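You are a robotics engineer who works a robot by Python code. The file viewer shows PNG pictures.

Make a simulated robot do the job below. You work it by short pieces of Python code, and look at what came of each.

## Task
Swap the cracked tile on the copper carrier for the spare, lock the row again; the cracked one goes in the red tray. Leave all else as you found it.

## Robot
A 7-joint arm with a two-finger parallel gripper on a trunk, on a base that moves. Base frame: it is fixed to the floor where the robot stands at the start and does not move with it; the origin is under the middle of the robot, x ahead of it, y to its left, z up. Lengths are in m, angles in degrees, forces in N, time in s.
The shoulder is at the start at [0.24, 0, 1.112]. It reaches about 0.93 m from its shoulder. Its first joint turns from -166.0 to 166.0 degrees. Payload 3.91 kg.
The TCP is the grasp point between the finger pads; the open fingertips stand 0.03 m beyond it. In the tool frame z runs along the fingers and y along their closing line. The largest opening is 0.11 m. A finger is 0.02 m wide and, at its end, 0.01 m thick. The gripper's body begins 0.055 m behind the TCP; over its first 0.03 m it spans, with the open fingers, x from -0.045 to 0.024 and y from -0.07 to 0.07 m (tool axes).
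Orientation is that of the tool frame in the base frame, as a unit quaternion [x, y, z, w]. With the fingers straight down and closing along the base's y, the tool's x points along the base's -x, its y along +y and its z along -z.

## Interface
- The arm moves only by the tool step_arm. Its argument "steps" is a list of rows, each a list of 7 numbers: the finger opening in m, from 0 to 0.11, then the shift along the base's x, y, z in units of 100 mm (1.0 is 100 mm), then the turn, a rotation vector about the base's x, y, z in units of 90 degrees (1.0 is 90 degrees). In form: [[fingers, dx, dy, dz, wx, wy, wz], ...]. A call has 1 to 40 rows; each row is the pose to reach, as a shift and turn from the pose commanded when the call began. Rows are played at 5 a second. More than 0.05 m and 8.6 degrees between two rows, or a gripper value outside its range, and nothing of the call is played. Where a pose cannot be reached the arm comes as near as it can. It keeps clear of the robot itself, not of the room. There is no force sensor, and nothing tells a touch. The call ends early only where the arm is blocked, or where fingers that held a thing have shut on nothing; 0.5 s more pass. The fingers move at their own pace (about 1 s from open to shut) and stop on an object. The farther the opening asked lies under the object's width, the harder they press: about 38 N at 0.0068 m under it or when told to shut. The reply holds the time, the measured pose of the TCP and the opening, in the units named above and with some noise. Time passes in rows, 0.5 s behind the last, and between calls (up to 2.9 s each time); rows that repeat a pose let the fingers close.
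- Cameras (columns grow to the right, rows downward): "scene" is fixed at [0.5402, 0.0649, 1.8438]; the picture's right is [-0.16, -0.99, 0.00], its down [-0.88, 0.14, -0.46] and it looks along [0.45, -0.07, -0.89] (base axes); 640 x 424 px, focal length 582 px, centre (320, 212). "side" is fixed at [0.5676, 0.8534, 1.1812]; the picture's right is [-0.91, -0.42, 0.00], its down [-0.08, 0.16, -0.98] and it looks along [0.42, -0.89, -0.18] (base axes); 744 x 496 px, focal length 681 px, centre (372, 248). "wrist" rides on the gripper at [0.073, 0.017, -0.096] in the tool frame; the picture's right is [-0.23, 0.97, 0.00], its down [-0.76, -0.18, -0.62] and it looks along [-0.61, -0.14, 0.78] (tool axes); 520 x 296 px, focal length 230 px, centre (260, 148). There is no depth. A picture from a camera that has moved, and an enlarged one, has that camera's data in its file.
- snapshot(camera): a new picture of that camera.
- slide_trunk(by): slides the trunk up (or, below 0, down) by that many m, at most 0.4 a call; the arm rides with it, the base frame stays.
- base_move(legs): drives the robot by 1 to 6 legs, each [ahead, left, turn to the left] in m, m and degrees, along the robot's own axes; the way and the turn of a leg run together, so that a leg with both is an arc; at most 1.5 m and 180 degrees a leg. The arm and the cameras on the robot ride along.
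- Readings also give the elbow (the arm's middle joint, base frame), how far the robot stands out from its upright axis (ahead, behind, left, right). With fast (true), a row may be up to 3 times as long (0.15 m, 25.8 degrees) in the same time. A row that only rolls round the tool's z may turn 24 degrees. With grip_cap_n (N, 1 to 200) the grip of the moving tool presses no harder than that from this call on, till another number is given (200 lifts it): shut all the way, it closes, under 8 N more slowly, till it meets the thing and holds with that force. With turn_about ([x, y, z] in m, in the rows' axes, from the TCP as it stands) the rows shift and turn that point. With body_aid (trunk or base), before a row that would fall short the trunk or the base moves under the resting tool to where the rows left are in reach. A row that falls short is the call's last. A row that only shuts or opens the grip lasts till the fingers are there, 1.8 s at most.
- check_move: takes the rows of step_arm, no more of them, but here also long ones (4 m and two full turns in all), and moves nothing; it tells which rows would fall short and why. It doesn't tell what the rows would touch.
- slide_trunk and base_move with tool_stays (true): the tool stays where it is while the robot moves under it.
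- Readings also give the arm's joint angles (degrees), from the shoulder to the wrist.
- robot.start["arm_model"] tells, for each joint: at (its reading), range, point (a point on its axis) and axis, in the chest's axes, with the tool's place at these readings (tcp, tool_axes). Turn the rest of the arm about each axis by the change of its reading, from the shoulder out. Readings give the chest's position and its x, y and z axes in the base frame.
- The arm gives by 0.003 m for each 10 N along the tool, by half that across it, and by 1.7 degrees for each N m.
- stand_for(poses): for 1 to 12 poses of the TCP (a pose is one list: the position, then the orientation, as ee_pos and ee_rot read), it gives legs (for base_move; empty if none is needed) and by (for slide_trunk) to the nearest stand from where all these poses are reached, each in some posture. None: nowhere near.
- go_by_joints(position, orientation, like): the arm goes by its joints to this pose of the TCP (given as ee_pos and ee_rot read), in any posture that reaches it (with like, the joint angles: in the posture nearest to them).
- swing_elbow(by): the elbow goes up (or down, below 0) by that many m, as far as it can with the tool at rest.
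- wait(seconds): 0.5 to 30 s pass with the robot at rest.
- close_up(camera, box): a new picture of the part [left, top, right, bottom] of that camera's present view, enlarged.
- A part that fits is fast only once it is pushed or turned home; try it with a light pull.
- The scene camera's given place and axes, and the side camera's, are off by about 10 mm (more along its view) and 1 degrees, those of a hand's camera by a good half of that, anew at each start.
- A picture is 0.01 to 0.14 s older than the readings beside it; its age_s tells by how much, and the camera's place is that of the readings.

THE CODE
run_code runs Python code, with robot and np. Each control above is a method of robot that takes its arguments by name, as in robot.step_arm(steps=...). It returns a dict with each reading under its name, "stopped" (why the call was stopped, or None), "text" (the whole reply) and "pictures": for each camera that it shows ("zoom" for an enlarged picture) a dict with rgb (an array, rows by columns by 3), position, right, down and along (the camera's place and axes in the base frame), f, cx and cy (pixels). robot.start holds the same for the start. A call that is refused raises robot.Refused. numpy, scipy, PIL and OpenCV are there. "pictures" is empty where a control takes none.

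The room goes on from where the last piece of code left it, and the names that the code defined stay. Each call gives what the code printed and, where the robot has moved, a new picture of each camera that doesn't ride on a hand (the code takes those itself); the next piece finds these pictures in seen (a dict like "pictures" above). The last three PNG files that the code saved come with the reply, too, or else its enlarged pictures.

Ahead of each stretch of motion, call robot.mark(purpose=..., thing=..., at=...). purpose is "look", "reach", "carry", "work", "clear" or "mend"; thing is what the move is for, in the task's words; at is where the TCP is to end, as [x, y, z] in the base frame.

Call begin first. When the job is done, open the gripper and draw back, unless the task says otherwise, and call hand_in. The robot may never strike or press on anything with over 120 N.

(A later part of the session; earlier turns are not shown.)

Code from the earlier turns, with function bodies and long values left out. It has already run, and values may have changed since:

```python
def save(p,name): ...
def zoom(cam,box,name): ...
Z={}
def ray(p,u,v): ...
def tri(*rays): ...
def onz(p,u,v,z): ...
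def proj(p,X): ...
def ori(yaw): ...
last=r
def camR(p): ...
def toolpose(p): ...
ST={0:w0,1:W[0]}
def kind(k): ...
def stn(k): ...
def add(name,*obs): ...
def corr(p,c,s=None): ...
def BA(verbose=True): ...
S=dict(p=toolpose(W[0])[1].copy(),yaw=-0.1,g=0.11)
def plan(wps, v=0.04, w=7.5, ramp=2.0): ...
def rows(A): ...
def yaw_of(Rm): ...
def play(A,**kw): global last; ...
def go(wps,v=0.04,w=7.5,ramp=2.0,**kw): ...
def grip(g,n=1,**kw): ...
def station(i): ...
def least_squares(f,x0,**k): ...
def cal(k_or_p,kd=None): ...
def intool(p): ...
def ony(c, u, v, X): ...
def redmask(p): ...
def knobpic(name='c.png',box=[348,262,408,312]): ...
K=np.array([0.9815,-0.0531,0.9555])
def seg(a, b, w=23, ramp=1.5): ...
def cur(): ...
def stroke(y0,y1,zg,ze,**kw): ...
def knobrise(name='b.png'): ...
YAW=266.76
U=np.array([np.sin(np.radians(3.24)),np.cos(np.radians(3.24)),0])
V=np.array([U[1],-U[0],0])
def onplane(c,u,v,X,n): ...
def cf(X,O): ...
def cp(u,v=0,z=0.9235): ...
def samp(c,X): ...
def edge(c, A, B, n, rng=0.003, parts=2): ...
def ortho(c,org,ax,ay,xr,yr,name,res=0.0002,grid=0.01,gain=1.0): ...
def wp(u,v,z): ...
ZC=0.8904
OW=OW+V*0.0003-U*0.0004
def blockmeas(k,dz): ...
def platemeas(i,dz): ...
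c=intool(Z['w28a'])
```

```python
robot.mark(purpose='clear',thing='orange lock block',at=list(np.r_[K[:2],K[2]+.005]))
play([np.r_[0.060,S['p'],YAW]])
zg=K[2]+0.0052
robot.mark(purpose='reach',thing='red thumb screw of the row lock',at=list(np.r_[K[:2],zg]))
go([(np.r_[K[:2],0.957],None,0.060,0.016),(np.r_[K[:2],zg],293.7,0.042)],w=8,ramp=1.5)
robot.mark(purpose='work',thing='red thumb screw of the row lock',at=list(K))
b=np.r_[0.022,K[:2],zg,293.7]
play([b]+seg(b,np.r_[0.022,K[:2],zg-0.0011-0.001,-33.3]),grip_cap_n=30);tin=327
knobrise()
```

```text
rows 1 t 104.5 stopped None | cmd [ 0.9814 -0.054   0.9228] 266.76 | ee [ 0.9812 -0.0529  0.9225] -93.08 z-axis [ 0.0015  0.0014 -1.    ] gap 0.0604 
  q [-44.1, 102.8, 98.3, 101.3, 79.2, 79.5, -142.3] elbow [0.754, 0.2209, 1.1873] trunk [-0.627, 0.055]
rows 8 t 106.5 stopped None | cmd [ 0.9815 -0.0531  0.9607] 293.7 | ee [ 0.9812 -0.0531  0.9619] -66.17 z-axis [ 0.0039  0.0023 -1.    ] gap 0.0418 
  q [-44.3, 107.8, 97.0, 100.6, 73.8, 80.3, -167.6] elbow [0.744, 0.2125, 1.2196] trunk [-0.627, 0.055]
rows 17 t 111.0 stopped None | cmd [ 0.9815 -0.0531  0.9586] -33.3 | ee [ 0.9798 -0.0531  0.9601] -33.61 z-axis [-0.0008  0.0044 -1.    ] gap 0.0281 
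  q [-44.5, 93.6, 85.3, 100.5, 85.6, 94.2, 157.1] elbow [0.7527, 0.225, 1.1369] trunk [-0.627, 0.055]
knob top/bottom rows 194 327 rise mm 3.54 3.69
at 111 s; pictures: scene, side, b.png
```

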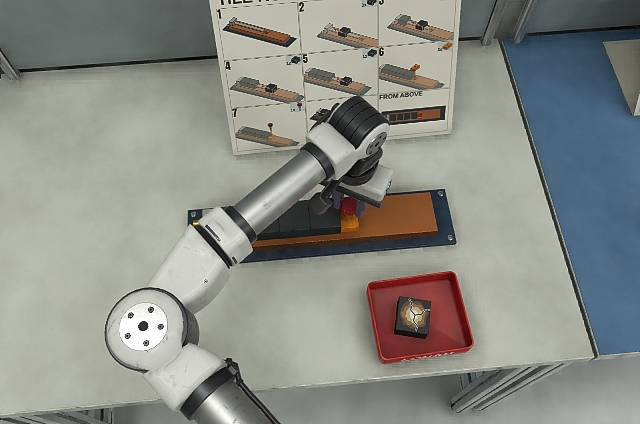

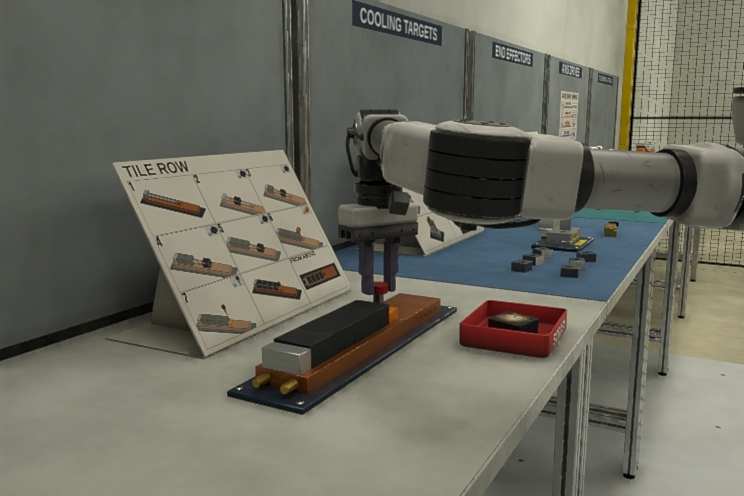

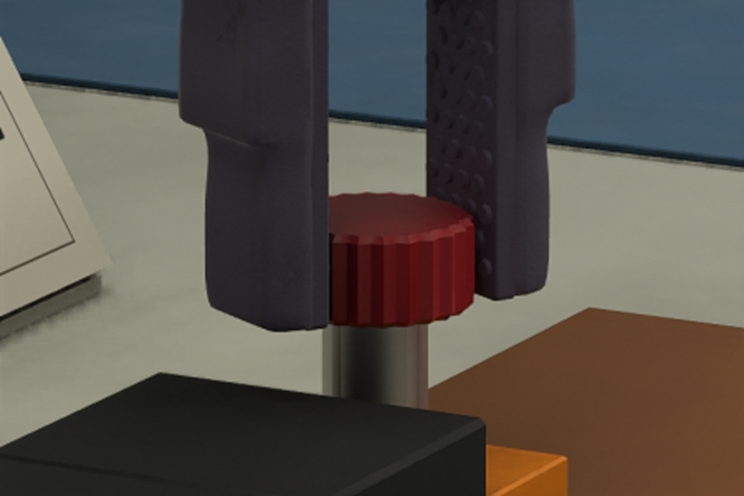

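```python
def knobrise(name='b.png'):
    p=zoom('side',[348,262,408,312],name);a=p['rgb'][:,360:390].astype(float).mean(1)
    red=(a[:,0]-a[:,1])/(a[:,0]+a[:,1]+1);ys=np.nonzero(red>0.25)[0]
    r=((217.5-ys.min())*0.1505,(351.5-ys.max())*0.1505);print('knob rows',ys.min(),ys.max(),'rise mm',np.round(r,2));return np.mean(r)
for i in range(3):
    h=0.005-tin/360*0.00125
    stroke(293.7,-33.3,K[2]+h,K[2]+h-0.0011-0.0006);tin+=327
    m=knobrise();print('expected',5-tin/360*1.25)
    if last['stopped'] or abs(m-(4.8-tin/360*1.25))>0.5: break
station(30);Z['w30a']=zoom('wrist',[185,80,361,180],'c.png')
```

```text
rows 34 t 119.4 stopped None | cmd [ 0.9815 -0.0531  0.9577] -33.3 | ee [ 0.9807 -0.0526  0.959 ] -33.61 z-axis [-0.0025 -0.0013 -1.    ] gap 0.0282 
  q [-44.6, 93.1, 85.2, 100.6, 86.0, 94.2, 157.2] elbow [0.7544, 0.2263, 1.1351] trunk [-0.627, 0.055]
knob rows 201 334 rise mm [2.48 2.63]
expected 2.7291666666666665
rows 34 t 128.0 stopped None | cmd [ 0.9815 -0.0531  0.9565] -33.3 | ee [ 0.9803 -0.0525  0.9589] -33.46 z-axis [ 0.0006  0.0019 -1.    ] gap 0.0284 
  q [-44.6, 92.6, 85.0, 100.8, 86.6, 94.5, 156.9] elbow [0.7557, 0.224, 1.1335] trunk [-0.627, 0.055]
knob rows 209 341 rise mm [1.28 1.58]
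expected 1.59375
rows 34 t 136.5 stopped None | cmd [ 0.9815 -0.0531  0.9554] -33.3 | ee [ 0.9814 -0.0533  0.9559] -33.61 z-axis [ 0.0025  0.0013 -1.    ] gap 0.0283 
  q [-44.7, 93.0, 85.5, 100.8, 86.3, 93.8, 157.1] elbow [0.7525, 0.2264, 1.1333] trunk [-0.627, 0.055]
knob rows 216 349 rise mm [0.23 0.38]
expected 0.45833333333333304
station 30 tool by cam [ 0.9824 -0.0551  0.9574] -33.78 minus cmd mm [ 0.8689 -2.0046  2.0071]
at 136 s; pictures: scene, side, b.png, c.png
```

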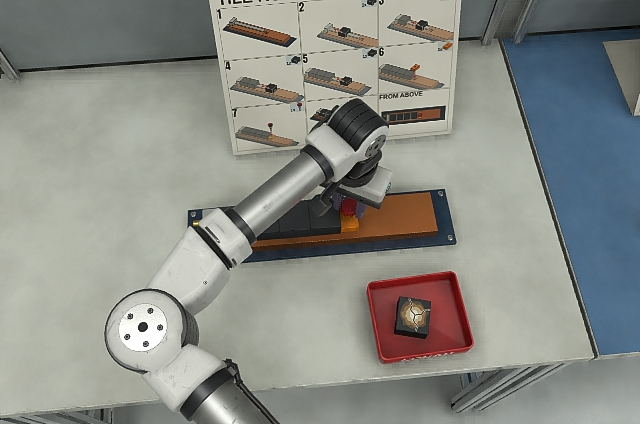

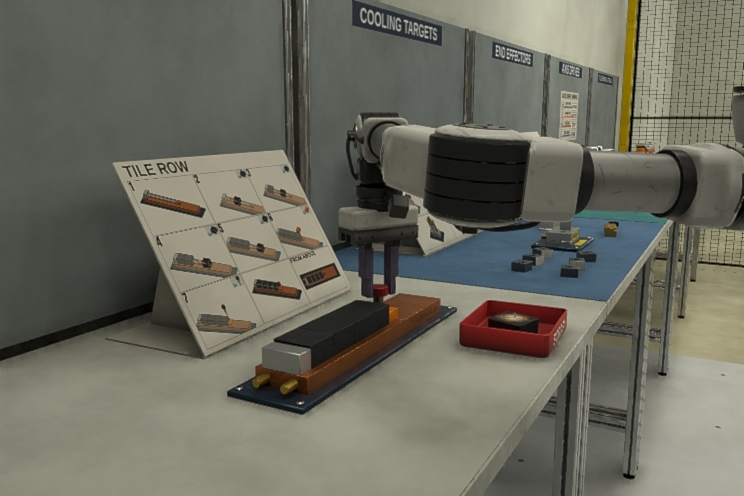

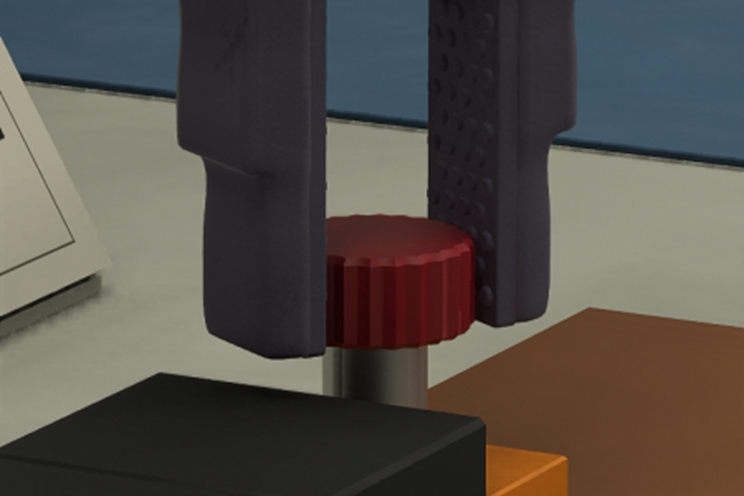

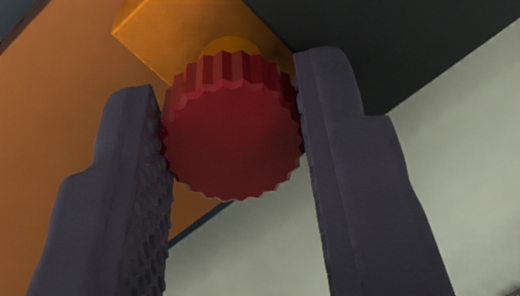

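```python
def phase(name='c.png',p=None):
    if p is None: p=zoom('wrist',[220,92,308,152],name)
    c=intool(p);th=np.radians(np.linspace(135,225,181))[:-1];rr=np.arange(.011,.018,.00005)
    X=np.stack([rr[None]*np.cos(th)[:,None],rr[None]*np.sin(th)[:,None],np.full((len(th),len(rr)),.0165)],-1)
    I=samp(c,X);m=(I[...,1]<0.55*I[...,0])&(I[...,2]>0.85*I[...,1]);r=m.sum(1)*.05
    r=r-np.polyval(np.polyfit(th,r,2),th);f=(r*np.exp(24j*th)).mean()
    return round(float(np.degrees(np.angle(f))/24),2),round(float(abs(f)*2),2)
print(phase(p=Z['w4a']),phase(p=Z['w5a']),phase(p=Z['w6a']),phase(p=Z['w30a']))
a=cur();a[0]=0.039;b=np.r_[0.039,K[:2],K[2]+0.0002,146.7];b2=b.copy();b2[0]=0.022
play([a]+seg(a,b)+[b2]);print(phase('a.png'))
play(seg(cur(),np.r_[0.022,K[:2],K[2]-0.0006,146.7-112],w=15,ramp=2));print(phase('c.png'));knobrise()
```

```text
(0.02, 0.17) (-0.06, 0.2) (-0.48, 0.21) (5.26, 0.21)
rows 12 t 140.4 stopped None | cmd [ 0.9815 -0.0531  0.9557] 146.7 | ee [ 0.9818 -0.0534  0.9559] 146.65 z-axis [-0.0025 -0.0013 -1.    ] gap 0.0289 
  q [-44.8, 97.1, 88.9, 100.5, 82.6, 89.8, -22.6] elbow [0.7508, 0.2255, 1.1609] trunk [-0.627, 0.055]
(4.81, 0.35)
rows 10 t 142.9 stopped None | cmd [ 0.9815 -0.0531  0.9549] 34.7 | ee [ 0.9815 -0.0541  0.9551] 34.69 z-axis [-0.0012  0.0038 -1.    ] gap 0.0285 
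  q [-44.5, 94.4, 86.7, 100.5, 85.1, 92.6, 88.9] elbow [0.7533, 0.2217, 1.1435] trunk [-0.627, 0.055]
(4.97, 0.36)
Traceback (most recent call last):
  File "code54", line 12, in <module>
    play(seg(cur(),np.r_[0.022,K[:2],K[2]-0.0006,146.7-112],w=15,ramp=2));print(phase('c.png'));knobrise()
                                                                                                ~~~~~~~~^^
  File "code53", line 5, in knobrise
    r=((217.5-ys.min())*0.1505,(351.5-ys.max())*0.1505);print('knob rows',ys.min(),ys.max(),'rise mm',np.round(r,2));return np.mean(r)
              ~~~~~~^^
ValueError: zero-size array to reduction operation minimum which has no identity
at 143 s; pictures: scene, side, a.png, c.png, b.png
```

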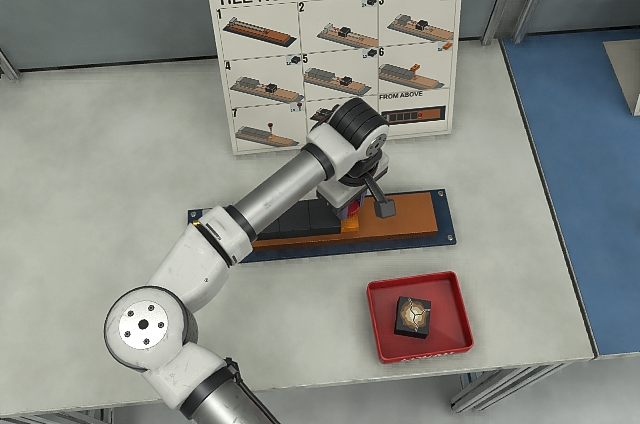

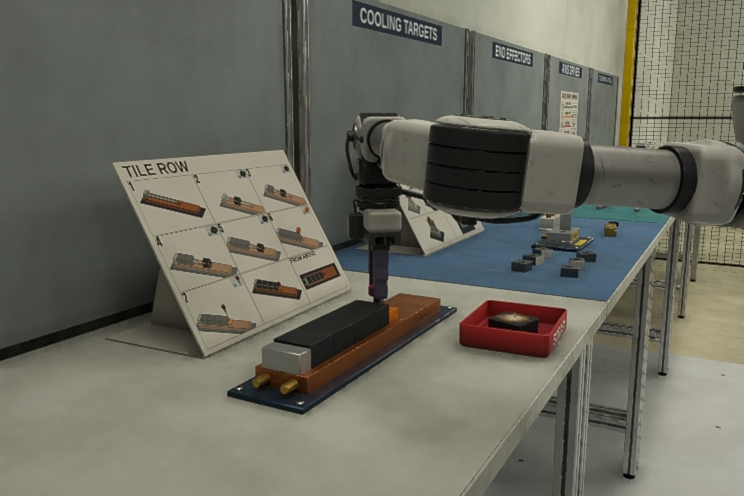

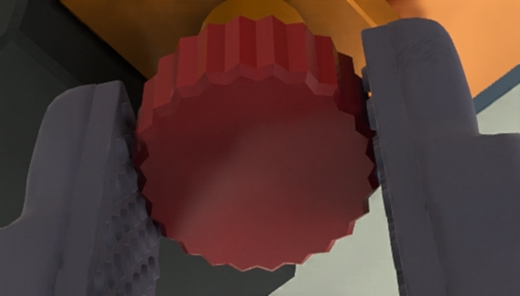

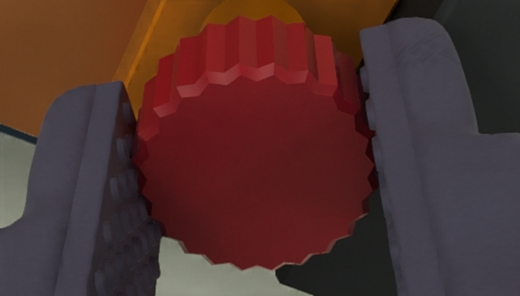

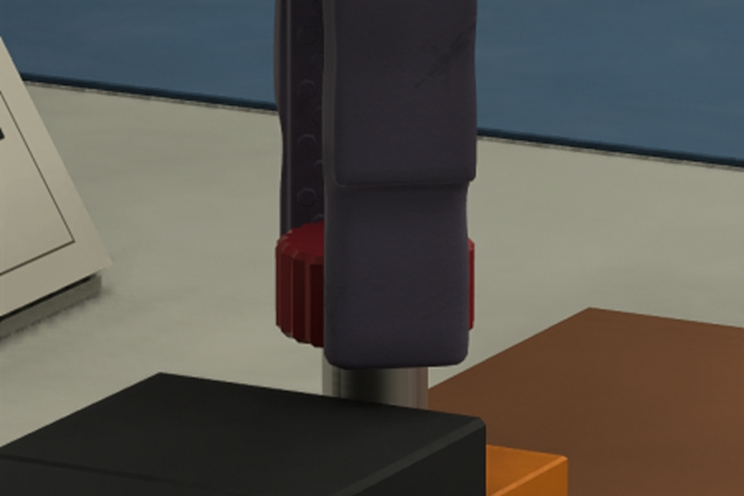

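```python
play(seg(cur(),np.r_[0.022,K[:2],K[2]-0.0006,S['yaw']-25],w=7,ramp=1));print(phase('c.png'));station(31)
```

```text
rows 5 t 144.3 stopped None | cmd [ 0.9815 -0.0531  0.9549] 9.7 | ee [ 0.9815 -0.0543  0.955 ] 9.87 z-axis [ 0.0016  0.0042 -1.    ] gap 0.0285 
  q [-44.5, 94.0, 85.9, 100.6, 85.5, 93.4, 113.8] elbow [0.7553, 0.2245, 1.1345] trunk [-0.627, 0.055]
(5.12, 0.35)
station 31 tool by cam [ 0.9824 -0.0541  0.9564] 9.75 minus cmd mm [ 0.9162 -0.9844  1.5094]
at 144 s; pictures: scene, side, c.png
```

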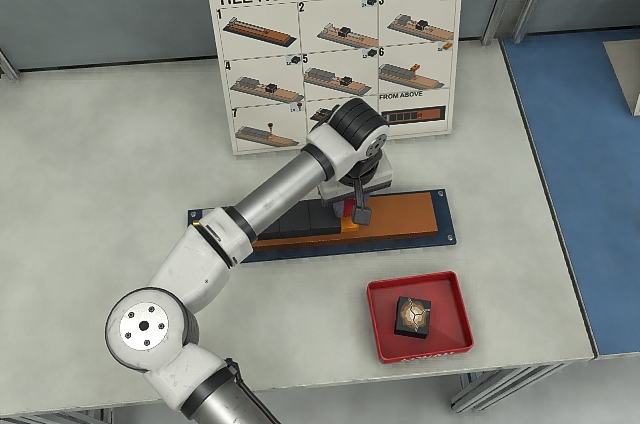

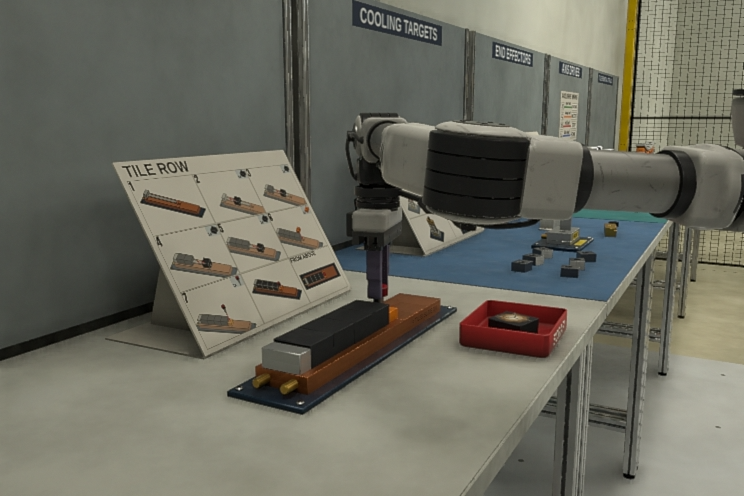

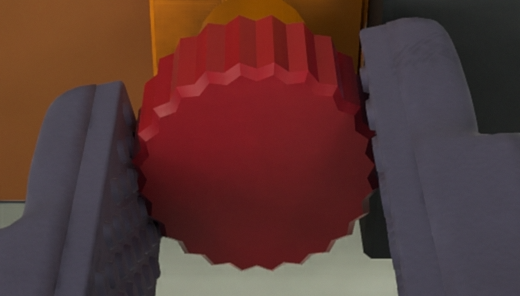

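```python
play(seg(cur(),np.r_[0.022,K[:2],K[2]-0.0006,S['yaw']-20],w=7,ramp=1));print(phase('c.png'));station(32);zoom('side',[348,262,408,312],'b.png');
```

```text
rows 4 t 145.6 stopped None | cmd [ 0.9815 -0.0531  0.9549] -10.3 | ee [ 0.9811 -0.0542  0.955 ] -9.52 z-axis [ 0.0038 -0.0023 -1.    ] gap 0.0287 
  q [-44.7, 93.6, 85.5, 100.8, 85.8, 93.5, 133.2] elbow [0.7519, 0.2251, 1.1376] trunk [-0.627, 0.055]
(1.82, 0.32)
station 32 tool by cam [ 0.9825 -0.0544  0.9562] -9.57 minus cmd mm [ 0.9566 -1.2616  1.2549]
at 146 s; pictures: scene, side, c.png, b.png
```

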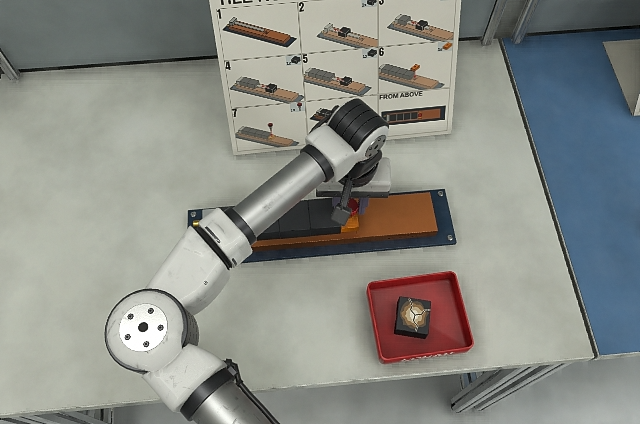

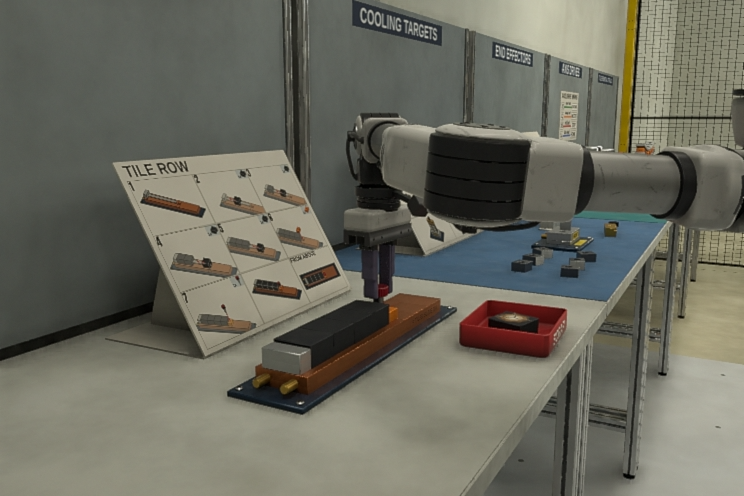

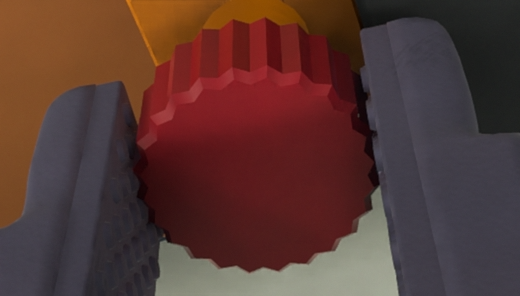

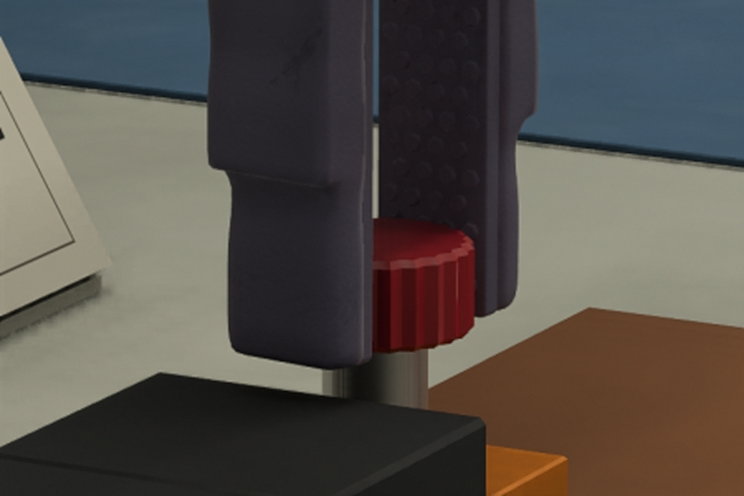

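```python
A=seg(cur(),np.r_[0.022,K[:2],K[2]-0.0006,S['yaw']-8],w=5,ramp=1)
play(A);ph=phase('c.png');p=station(33);print(ph,'world phase',(yaw_of(toolpose(p)[0])-ph[0])%15,'before 3.63')
go([(np.r_[K[:2],K[2]+0.003],None,None)],v=0.002,ramp=1)
zoom('side',[348,262,408,312],'b.png');
```

```text
rows 3 t 146.7 stopped None | cmd [ 0.9815 -0.0531  0.9549] -18.3 | ee [ 0.9811 -0.0531  0.9551] -18.06 z-axis [-0.0006 -0.0039 -1.    ] gap 0.0283 
  q [-44.7, 93.3, 85.4, 100.6, 85.6, 93.8, 141.7] elbow [0.7502, 0.2293, 1.1357] trunk [-0.627, 0.055]
station 33 tool by cam [ 0.9815 -0.0527  0.956 ] -18.06 minus cmd mm [-0.0258  0.4268  1.0727]
(-5.97, 0.25) world phase 2.91048814054189 before 3.63
rows 3 t 147.4 stopped None | cmd [ 0.9815 -0.0531  0.9585] -18.3 | ee [ 0.9811 -0.0532  0.9551] -18.19 z-axis [-0.0046 -0.0033 -1.    ] gap 0.0283 
  q [-44.7, 93.4, 85.4, 100.6, 85.6, 93.8, 141.9] elbow [0.7502, 0.2293, 1.1357] trunk [-0.627, 0.055]
at 147 s; pictures: scene, side, c.png, b.png
```

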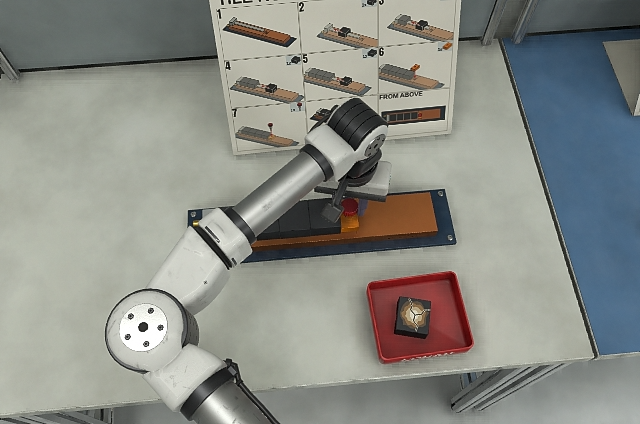

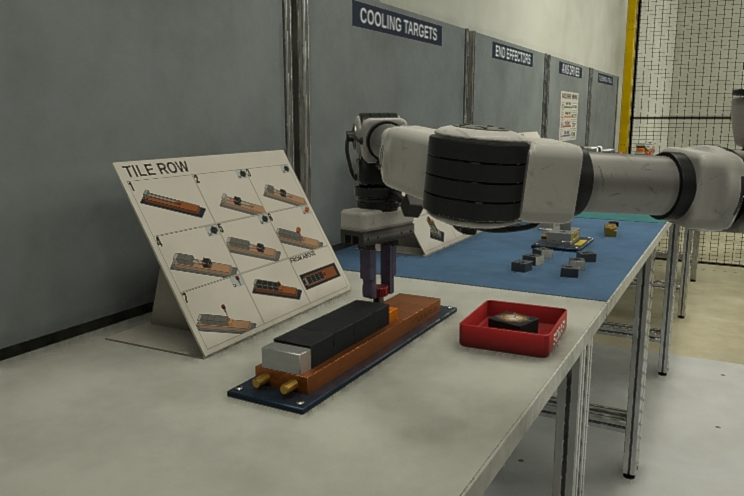

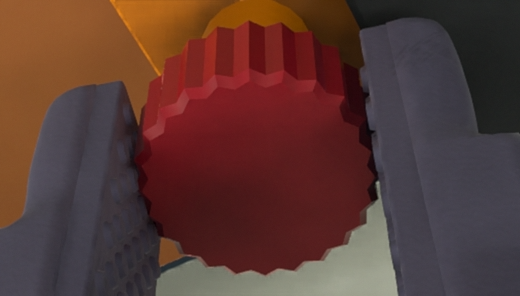

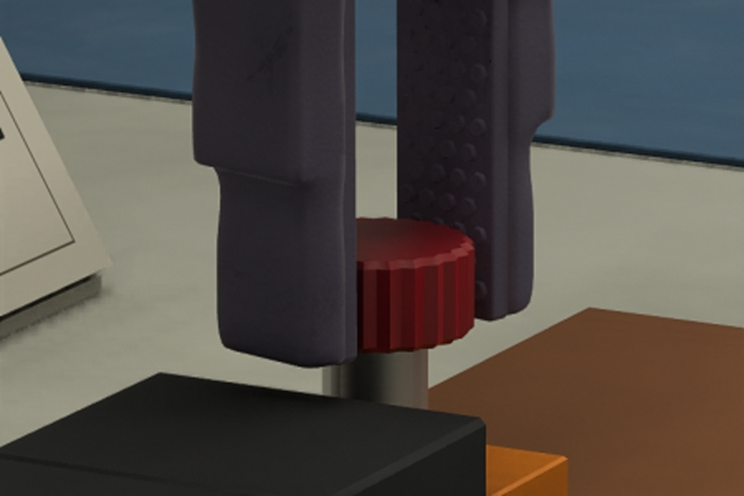

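```python
END=np.array([0.94,-0.04,1.08])
robot.mark(purpose='clear',thing='red thumb screw of the row lock',at=list(END))
play([np.r_[0.042,K[:2],K[2]+0.001,S['yaw']]])
go([(np.r_[K[:2],1.0],None,0.07,0.025),(END,None,0.09,0.04)],ramp=2)
knobrise('a.png');Z['dE']=zoom('side',[215,265,590,425],'a.png')
save(station(34),'b.png');zoom('scene',[180,170,490,375],'c.png');
```

```text
rows 1 t 148.4 stopped None | cmd [ 0.9815 -0.0531  0.9565] -18.3 | ee [ 0.9813 -0.0525  0.9563] -18.19 z-axis [-0.0026 -0.0036 -1.    ] gap 0.0425 
  q [-44.7, 93.5, 85.3, 100.5, 85.5, 93.9, 142.1] elbow [0.7502, 0.2293, 1.1357] trunk [-0.627, 0.055]
rows 7 t 150.1 stopped None | cmd [ 0.94 -0.04  1.08] -18.3 | ee [ 0.9398 -0.0408  1.0803] -18.19 z-axis [ 0.0003  0.002  -1.    ] gap 0.089 
  q [-49.5, 104.7, 75.6, 103.8, 72.2, 100.0, 140.4] elbow [0.7201, 0.239, 1.2106] trunk [-0.627, 0.055]
knob rows 218 352 rise mm [-0.08 -0.08]
station 34 tool by cam [ 0.9402 -0.0406  1.0804] -18.24 minus cmd mm [ 0.1799 -0.5936  0.4249]
at 150 s; pictures: scene, side, a.png, b.png, c.png
```

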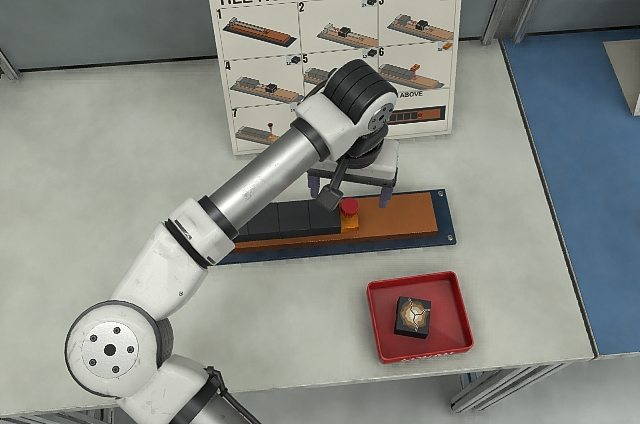

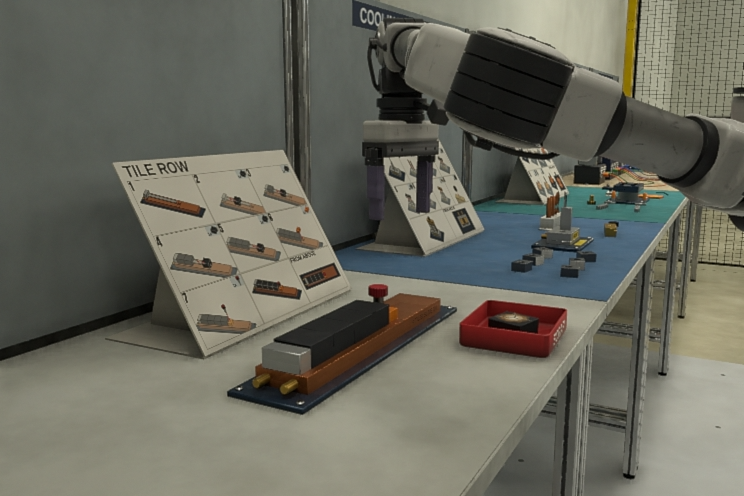

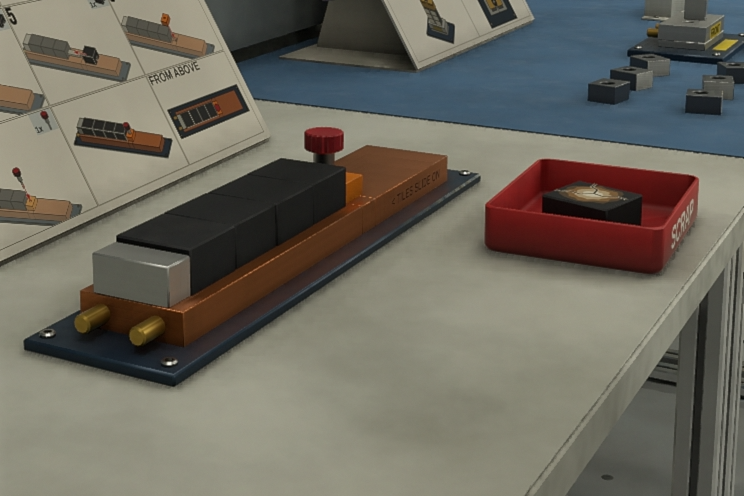

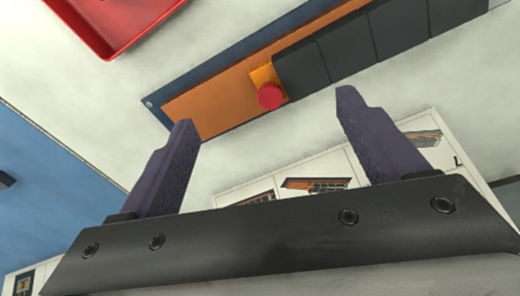

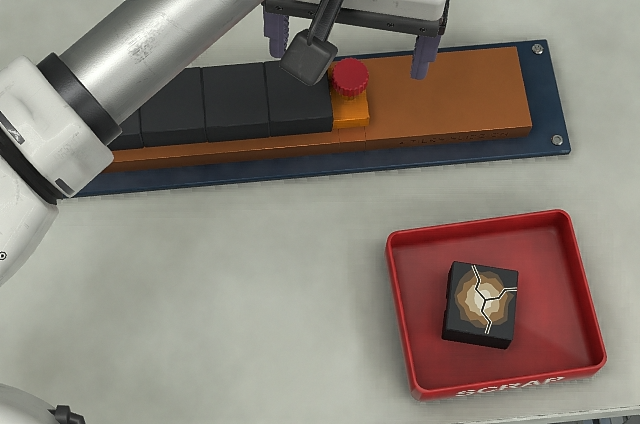

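Request:
hand_in()

```text
Handed in.
```

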